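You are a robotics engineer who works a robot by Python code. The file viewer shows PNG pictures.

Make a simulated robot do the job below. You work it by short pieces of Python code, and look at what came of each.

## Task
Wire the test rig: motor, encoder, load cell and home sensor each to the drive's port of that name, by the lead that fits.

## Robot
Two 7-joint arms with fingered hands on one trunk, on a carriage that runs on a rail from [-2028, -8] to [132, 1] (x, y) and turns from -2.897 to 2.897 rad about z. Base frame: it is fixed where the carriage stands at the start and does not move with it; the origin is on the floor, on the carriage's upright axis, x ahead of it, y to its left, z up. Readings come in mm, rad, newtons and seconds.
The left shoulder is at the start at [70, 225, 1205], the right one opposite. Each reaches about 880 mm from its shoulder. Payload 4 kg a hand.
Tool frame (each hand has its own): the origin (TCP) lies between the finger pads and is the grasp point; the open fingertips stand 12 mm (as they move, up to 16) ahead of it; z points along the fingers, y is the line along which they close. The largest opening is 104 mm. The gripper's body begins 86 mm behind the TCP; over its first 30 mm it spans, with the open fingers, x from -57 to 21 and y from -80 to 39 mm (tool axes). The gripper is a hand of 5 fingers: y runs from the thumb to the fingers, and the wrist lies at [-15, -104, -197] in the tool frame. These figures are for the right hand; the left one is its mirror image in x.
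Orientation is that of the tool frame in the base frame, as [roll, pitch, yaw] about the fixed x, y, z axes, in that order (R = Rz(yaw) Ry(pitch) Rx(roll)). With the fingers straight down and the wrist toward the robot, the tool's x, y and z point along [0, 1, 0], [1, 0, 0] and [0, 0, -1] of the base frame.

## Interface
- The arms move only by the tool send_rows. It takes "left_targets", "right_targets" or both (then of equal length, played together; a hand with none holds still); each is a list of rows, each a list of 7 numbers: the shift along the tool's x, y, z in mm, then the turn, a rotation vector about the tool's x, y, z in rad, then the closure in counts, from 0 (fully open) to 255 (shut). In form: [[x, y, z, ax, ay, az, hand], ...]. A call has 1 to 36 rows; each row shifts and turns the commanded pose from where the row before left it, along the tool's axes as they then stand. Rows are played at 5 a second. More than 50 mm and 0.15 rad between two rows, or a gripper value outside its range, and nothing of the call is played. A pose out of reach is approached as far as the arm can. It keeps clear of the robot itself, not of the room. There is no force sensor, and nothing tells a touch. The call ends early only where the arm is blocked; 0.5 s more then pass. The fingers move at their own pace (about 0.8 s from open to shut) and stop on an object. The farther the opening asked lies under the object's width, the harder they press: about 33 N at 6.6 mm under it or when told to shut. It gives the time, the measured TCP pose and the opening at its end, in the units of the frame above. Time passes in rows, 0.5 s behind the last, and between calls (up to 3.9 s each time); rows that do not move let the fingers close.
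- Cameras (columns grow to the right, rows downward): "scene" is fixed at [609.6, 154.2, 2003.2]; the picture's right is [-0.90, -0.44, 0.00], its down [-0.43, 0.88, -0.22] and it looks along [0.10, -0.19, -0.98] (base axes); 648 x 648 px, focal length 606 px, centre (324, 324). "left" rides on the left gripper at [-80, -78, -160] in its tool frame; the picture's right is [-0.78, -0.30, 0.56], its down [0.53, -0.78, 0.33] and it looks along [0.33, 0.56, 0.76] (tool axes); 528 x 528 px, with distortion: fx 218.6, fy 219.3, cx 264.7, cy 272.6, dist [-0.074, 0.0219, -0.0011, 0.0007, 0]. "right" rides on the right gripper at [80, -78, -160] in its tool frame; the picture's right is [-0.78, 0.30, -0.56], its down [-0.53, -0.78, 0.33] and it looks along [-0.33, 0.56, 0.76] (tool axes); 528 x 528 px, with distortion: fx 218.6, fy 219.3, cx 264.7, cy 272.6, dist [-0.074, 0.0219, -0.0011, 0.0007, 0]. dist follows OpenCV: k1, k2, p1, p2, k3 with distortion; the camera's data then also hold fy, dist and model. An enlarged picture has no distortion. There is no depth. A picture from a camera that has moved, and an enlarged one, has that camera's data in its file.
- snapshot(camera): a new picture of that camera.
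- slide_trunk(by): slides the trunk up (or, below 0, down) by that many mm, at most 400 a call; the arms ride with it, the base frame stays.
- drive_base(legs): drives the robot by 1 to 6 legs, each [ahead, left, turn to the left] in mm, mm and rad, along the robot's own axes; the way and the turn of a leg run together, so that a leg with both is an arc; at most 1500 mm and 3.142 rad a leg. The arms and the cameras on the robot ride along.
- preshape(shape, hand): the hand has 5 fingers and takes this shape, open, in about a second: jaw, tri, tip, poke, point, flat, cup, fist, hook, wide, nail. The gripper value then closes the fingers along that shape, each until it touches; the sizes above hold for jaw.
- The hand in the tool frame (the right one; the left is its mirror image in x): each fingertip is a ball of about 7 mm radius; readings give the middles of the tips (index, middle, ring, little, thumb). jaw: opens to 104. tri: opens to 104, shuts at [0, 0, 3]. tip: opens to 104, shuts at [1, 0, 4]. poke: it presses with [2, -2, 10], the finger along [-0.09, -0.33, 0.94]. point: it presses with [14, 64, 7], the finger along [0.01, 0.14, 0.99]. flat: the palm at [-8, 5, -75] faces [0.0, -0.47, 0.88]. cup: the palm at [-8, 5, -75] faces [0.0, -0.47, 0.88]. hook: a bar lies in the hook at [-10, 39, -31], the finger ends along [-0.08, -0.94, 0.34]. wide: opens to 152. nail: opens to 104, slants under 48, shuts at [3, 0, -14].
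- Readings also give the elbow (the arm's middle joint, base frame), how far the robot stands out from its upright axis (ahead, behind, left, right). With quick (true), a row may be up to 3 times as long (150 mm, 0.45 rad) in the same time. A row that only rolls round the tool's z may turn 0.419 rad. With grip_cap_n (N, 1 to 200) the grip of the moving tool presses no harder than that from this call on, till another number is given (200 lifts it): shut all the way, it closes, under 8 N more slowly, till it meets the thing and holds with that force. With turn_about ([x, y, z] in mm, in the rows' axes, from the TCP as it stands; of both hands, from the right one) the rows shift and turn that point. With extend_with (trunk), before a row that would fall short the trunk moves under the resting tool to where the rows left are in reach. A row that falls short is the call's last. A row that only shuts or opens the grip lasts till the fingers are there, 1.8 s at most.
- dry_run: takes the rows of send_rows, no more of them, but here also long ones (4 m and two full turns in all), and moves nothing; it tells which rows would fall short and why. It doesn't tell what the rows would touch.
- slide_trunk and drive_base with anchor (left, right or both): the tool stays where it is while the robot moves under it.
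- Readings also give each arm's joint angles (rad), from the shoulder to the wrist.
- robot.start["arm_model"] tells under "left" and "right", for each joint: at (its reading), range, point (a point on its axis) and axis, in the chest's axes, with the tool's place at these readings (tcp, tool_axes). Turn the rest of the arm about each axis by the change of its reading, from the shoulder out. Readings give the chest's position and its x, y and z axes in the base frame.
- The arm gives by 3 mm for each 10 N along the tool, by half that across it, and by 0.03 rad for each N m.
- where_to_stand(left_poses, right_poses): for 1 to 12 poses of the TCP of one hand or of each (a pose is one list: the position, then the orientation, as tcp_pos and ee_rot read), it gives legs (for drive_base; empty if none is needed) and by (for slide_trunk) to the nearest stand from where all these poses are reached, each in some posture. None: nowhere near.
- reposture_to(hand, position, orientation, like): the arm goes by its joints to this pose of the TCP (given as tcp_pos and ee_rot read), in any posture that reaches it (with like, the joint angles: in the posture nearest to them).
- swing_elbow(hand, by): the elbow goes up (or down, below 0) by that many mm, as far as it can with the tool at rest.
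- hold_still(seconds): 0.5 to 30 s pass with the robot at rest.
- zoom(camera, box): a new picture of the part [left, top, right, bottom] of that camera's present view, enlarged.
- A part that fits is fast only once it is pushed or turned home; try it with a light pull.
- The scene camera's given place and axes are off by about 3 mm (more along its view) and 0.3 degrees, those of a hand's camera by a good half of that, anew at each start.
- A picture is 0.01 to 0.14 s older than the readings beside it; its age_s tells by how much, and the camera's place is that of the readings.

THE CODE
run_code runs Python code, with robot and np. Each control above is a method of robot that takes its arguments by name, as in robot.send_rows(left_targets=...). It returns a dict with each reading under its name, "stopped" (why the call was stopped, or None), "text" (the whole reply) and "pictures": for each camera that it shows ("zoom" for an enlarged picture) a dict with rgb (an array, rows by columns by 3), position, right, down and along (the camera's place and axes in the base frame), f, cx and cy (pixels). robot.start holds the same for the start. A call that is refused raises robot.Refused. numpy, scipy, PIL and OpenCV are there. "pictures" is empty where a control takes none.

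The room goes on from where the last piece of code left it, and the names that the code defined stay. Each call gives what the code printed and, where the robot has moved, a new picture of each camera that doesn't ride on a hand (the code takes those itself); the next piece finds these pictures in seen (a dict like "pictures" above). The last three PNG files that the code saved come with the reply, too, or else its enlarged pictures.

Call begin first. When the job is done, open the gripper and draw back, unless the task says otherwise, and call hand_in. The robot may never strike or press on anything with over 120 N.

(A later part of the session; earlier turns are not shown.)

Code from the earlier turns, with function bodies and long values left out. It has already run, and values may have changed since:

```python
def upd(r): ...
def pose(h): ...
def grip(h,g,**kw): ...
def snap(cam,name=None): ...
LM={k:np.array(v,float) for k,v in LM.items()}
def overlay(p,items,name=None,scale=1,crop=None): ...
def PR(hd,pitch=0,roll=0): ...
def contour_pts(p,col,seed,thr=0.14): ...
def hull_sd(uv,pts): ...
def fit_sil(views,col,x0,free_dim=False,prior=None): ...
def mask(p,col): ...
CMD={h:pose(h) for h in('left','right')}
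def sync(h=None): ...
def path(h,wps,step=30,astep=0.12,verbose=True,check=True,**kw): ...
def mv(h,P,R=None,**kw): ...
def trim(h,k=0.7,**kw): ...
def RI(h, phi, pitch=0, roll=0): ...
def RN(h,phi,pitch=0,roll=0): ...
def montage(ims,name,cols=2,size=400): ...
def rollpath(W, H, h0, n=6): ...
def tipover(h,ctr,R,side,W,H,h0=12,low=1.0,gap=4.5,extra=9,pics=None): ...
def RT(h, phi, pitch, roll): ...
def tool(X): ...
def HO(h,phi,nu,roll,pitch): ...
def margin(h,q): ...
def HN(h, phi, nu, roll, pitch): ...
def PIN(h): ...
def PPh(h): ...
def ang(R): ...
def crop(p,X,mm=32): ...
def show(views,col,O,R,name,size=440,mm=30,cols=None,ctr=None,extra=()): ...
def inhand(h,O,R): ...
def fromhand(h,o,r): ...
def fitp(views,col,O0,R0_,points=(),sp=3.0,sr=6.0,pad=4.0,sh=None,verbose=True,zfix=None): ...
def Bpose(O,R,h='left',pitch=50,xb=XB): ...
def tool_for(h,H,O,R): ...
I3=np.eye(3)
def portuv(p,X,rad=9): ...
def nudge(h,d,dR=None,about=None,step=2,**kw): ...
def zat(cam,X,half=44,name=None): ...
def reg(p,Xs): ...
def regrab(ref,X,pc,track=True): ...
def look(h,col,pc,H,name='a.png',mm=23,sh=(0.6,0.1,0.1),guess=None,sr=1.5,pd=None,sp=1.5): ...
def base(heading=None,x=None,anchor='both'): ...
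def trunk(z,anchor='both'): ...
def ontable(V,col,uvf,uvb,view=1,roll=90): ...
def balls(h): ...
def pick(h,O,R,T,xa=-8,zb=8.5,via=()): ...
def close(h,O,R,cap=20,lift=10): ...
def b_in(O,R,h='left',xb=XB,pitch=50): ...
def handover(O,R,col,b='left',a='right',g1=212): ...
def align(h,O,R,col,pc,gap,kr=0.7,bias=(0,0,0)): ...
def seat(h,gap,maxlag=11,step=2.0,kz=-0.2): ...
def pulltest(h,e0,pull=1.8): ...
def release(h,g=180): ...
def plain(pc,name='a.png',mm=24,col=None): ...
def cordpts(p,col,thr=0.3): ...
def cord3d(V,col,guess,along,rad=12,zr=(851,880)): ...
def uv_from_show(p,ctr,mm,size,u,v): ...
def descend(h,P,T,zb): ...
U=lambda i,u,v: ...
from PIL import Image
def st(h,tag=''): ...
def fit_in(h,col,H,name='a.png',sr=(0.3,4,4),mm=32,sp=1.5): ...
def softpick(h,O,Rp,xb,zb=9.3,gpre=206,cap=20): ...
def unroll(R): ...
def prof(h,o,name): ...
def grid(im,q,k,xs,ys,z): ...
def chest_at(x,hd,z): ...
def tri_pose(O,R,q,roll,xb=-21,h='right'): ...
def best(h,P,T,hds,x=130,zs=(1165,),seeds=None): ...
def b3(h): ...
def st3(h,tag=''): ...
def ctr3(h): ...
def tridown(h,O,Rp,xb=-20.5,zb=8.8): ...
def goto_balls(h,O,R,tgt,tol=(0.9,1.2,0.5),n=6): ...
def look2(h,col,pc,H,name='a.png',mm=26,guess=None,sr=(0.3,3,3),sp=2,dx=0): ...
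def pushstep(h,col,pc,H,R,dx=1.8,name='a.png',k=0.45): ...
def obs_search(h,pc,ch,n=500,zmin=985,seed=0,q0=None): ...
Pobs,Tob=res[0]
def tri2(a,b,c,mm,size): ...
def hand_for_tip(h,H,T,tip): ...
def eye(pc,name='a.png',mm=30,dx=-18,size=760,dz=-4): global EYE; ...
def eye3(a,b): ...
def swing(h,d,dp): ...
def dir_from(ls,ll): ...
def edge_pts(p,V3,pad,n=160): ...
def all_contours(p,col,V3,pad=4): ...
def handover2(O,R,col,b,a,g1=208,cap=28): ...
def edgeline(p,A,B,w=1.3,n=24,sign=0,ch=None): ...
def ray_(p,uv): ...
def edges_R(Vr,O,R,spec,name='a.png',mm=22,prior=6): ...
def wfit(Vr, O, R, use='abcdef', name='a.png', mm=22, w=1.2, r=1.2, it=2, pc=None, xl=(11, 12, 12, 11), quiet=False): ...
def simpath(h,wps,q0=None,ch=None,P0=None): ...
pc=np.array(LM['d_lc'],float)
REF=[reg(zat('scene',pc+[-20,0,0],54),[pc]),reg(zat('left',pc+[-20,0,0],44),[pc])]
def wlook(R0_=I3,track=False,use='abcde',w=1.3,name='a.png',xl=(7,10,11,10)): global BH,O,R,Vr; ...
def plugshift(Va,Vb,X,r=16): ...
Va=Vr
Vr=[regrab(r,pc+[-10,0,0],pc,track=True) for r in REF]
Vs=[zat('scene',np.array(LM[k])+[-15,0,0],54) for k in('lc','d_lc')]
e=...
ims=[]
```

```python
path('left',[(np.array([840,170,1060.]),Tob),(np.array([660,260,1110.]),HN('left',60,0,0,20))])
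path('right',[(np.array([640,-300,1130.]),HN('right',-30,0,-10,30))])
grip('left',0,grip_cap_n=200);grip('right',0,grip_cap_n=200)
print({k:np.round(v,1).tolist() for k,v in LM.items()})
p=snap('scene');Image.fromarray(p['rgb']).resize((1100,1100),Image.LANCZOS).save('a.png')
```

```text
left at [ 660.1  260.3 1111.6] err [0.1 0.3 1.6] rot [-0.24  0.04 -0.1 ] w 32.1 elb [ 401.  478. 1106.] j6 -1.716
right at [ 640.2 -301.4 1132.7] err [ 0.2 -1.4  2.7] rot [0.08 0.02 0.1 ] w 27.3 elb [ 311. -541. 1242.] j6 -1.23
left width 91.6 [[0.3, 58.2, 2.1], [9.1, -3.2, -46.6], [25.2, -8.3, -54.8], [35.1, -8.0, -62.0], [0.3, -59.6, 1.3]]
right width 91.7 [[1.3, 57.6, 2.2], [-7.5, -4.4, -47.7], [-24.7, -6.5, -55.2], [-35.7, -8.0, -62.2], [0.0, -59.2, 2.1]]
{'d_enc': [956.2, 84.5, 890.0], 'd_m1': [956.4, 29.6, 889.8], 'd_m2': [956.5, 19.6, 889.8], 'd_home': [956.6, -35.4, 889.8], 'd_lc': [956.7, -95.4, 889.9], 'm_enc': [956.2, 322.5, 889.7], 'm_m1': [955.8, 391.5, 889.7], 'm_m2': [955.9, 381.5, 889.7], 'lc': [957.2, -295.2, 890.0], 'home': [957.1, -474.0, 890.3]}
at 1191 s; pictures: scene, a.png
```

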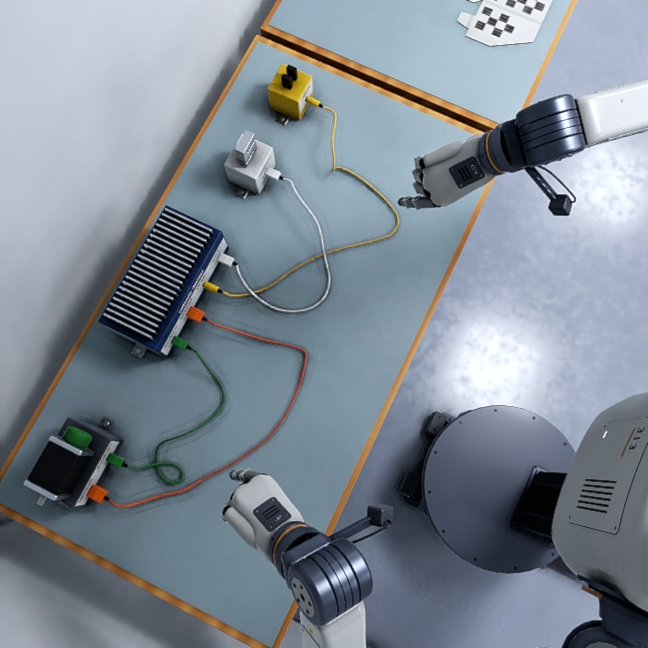

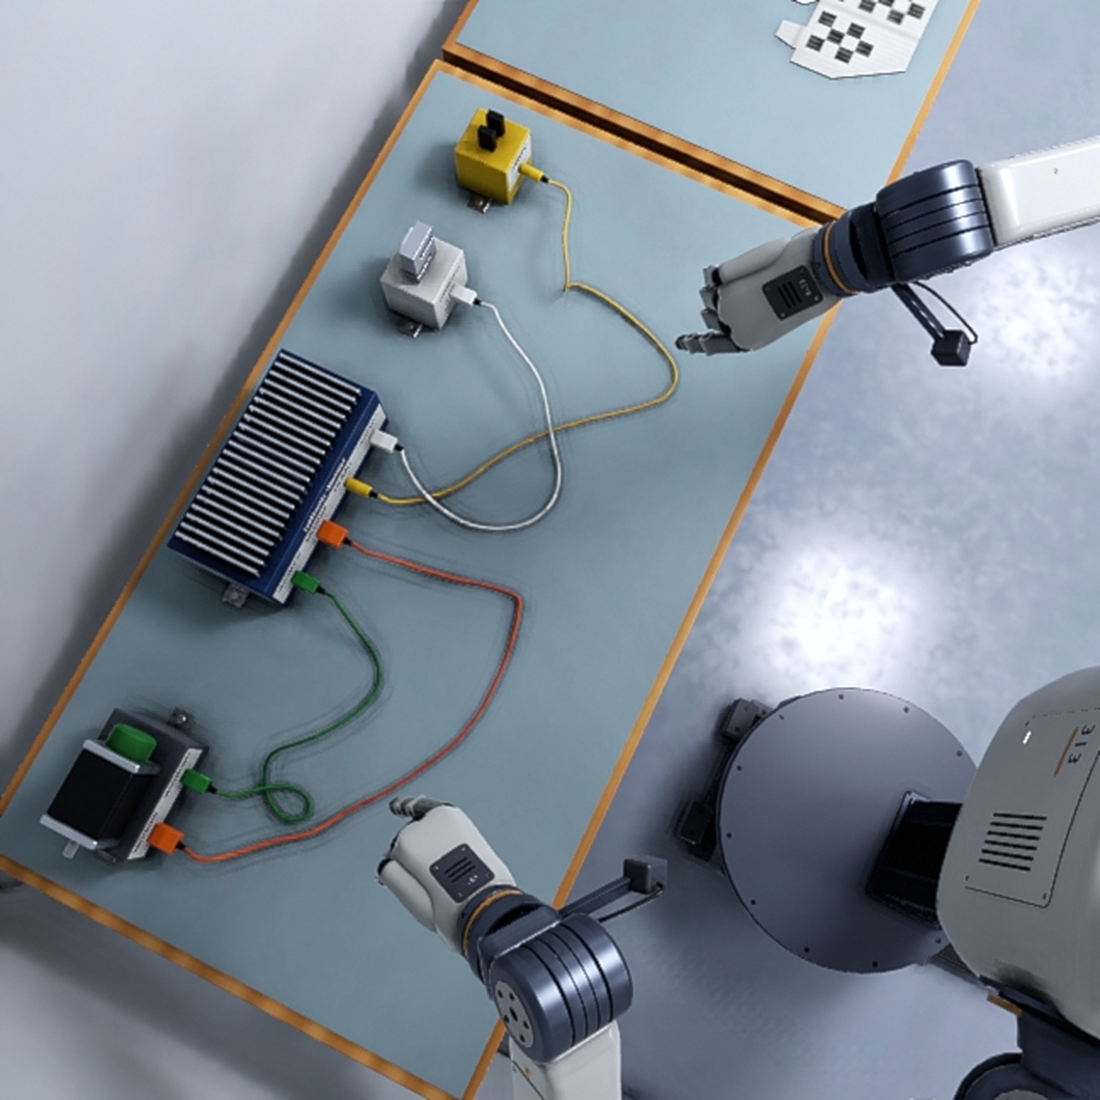

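```python
upd(robot.hold_still(seconds=5))
L=lambda k:np.array(LM[k],float)
ports=[('green',L('d_enc')),('orange',(L('d_m1')+L('d_m2'))/2),('yellow',L('d_home')),('white',L('d_lc')),
       ('green',L('m_enc')),('orange',(L('m_m1')+L('m_m2'))/2),('yellow',L('home')),('white',L('lc'))]
ims=[]
for col,p_ in ports:
    v=zat('scene',p_+[-12,0,0],54);show([v],col,p_,I3,'c.png',size=480,mm=32,ctr=p_+[-12,0,0]);ims.append(np.array(Image.open('c.png')))
montage(ims,'c.png',4,480)
p=snap('scene');montage([robot.start['pictures']['scene']['rgb'],p['rgb']],'a.png',2,648)
```

```text
at 1212 s; pictures: scene, c.png, a.png
```

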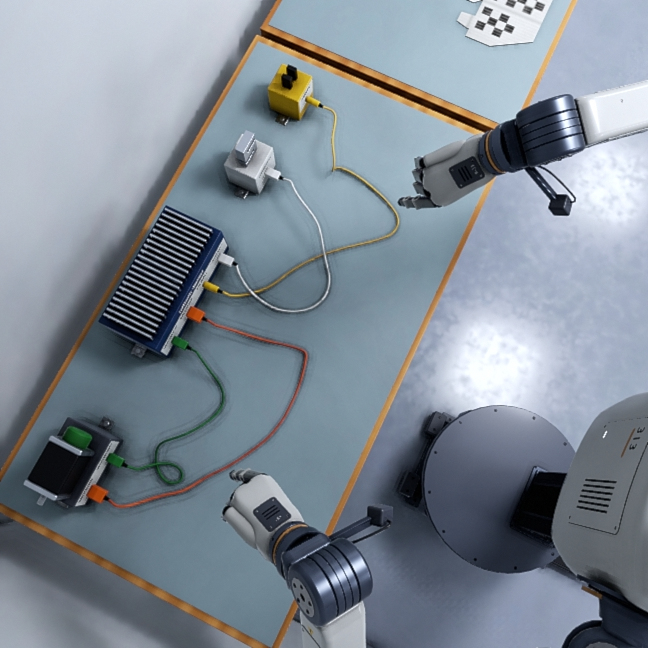

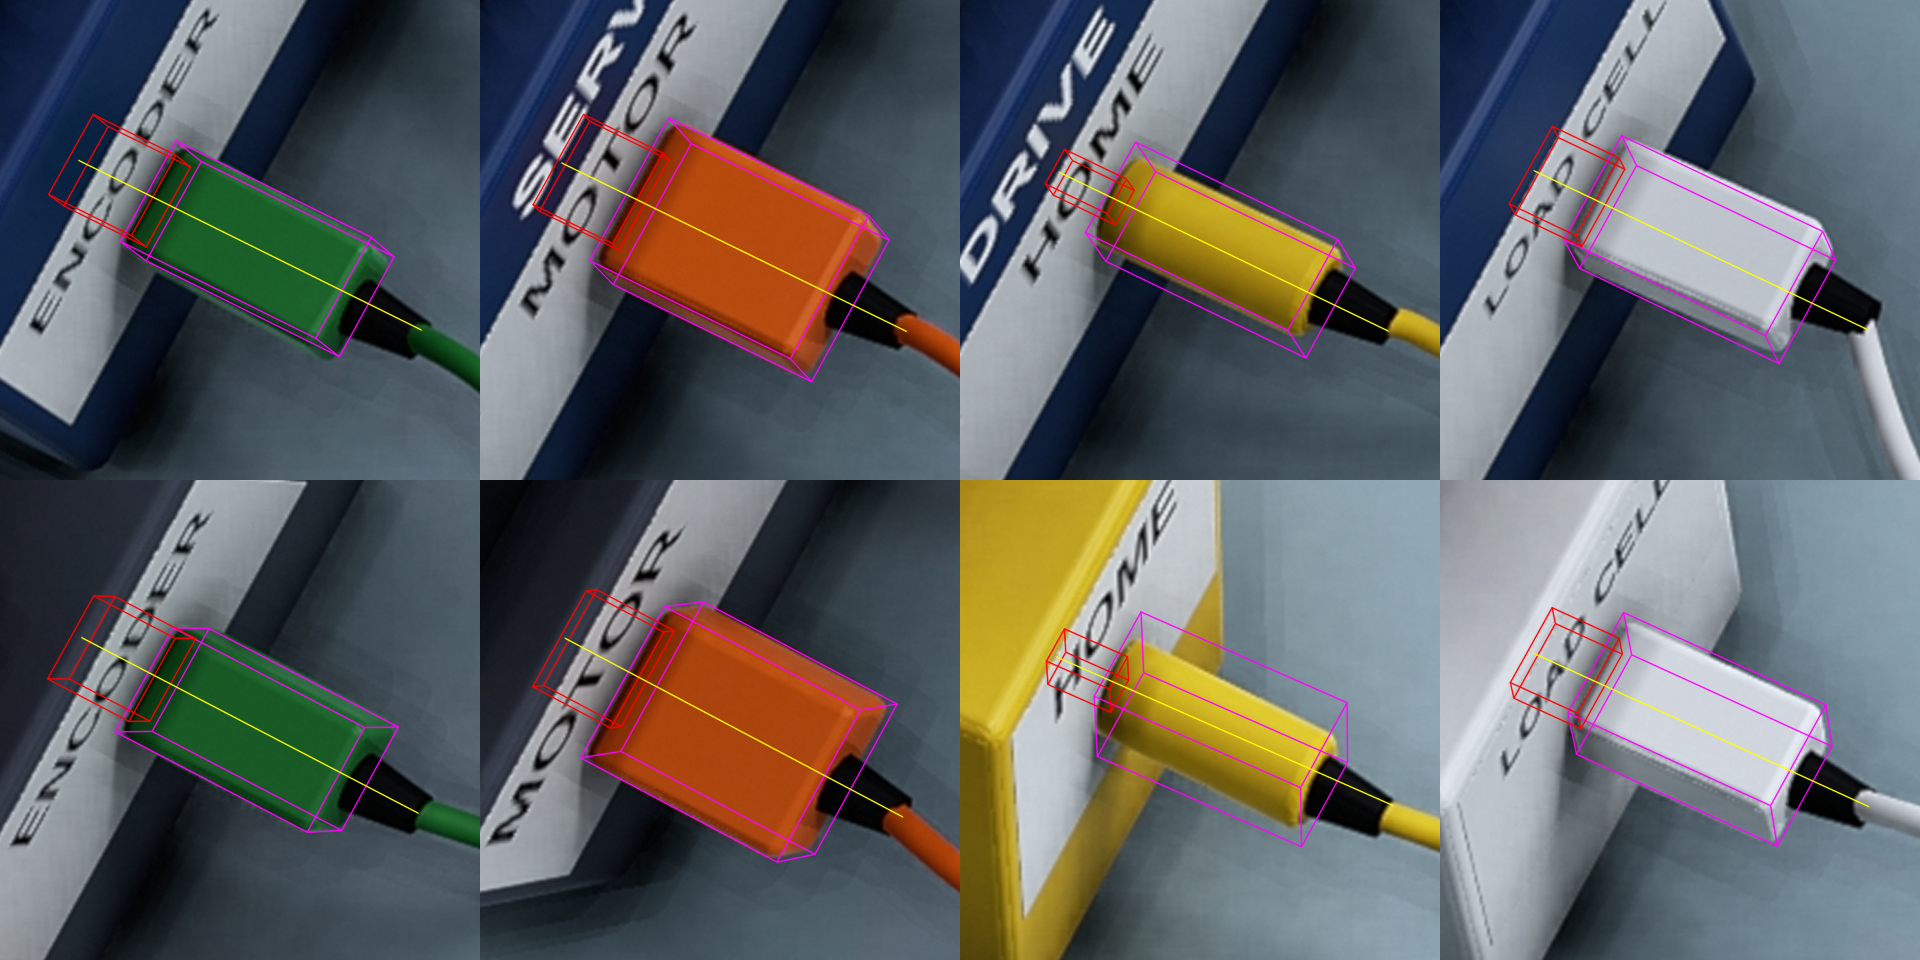

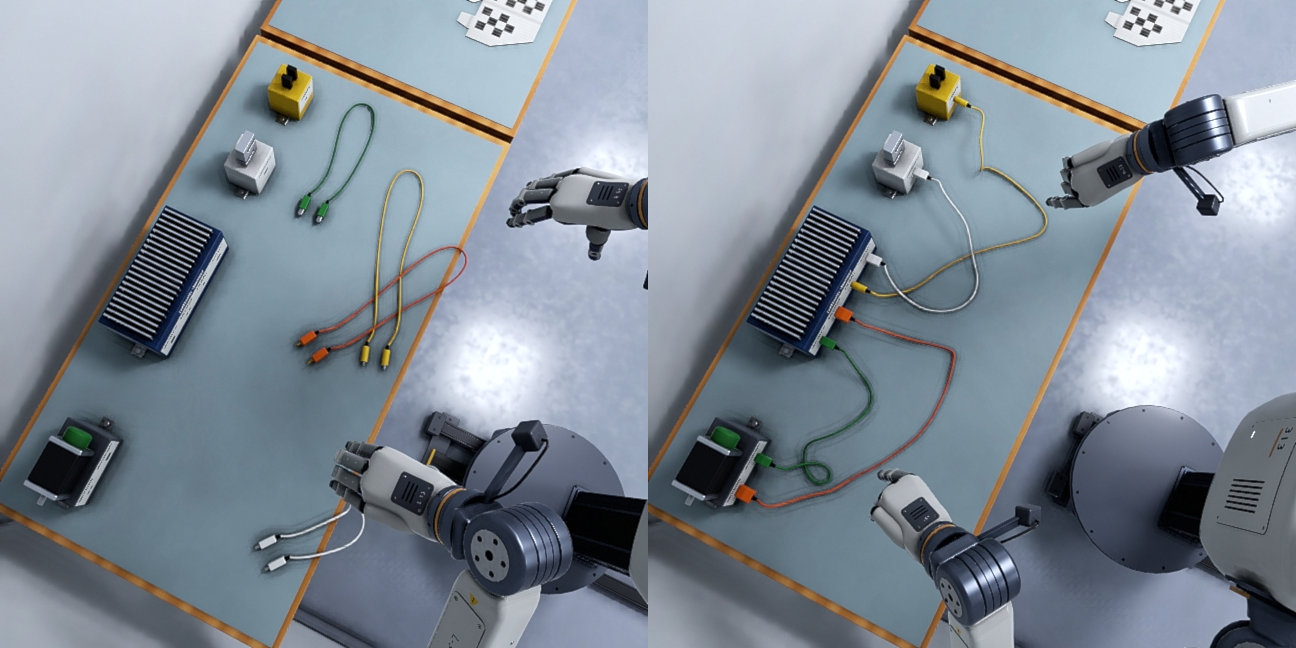

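Request:
hand_in()

```text
Handed in.
```

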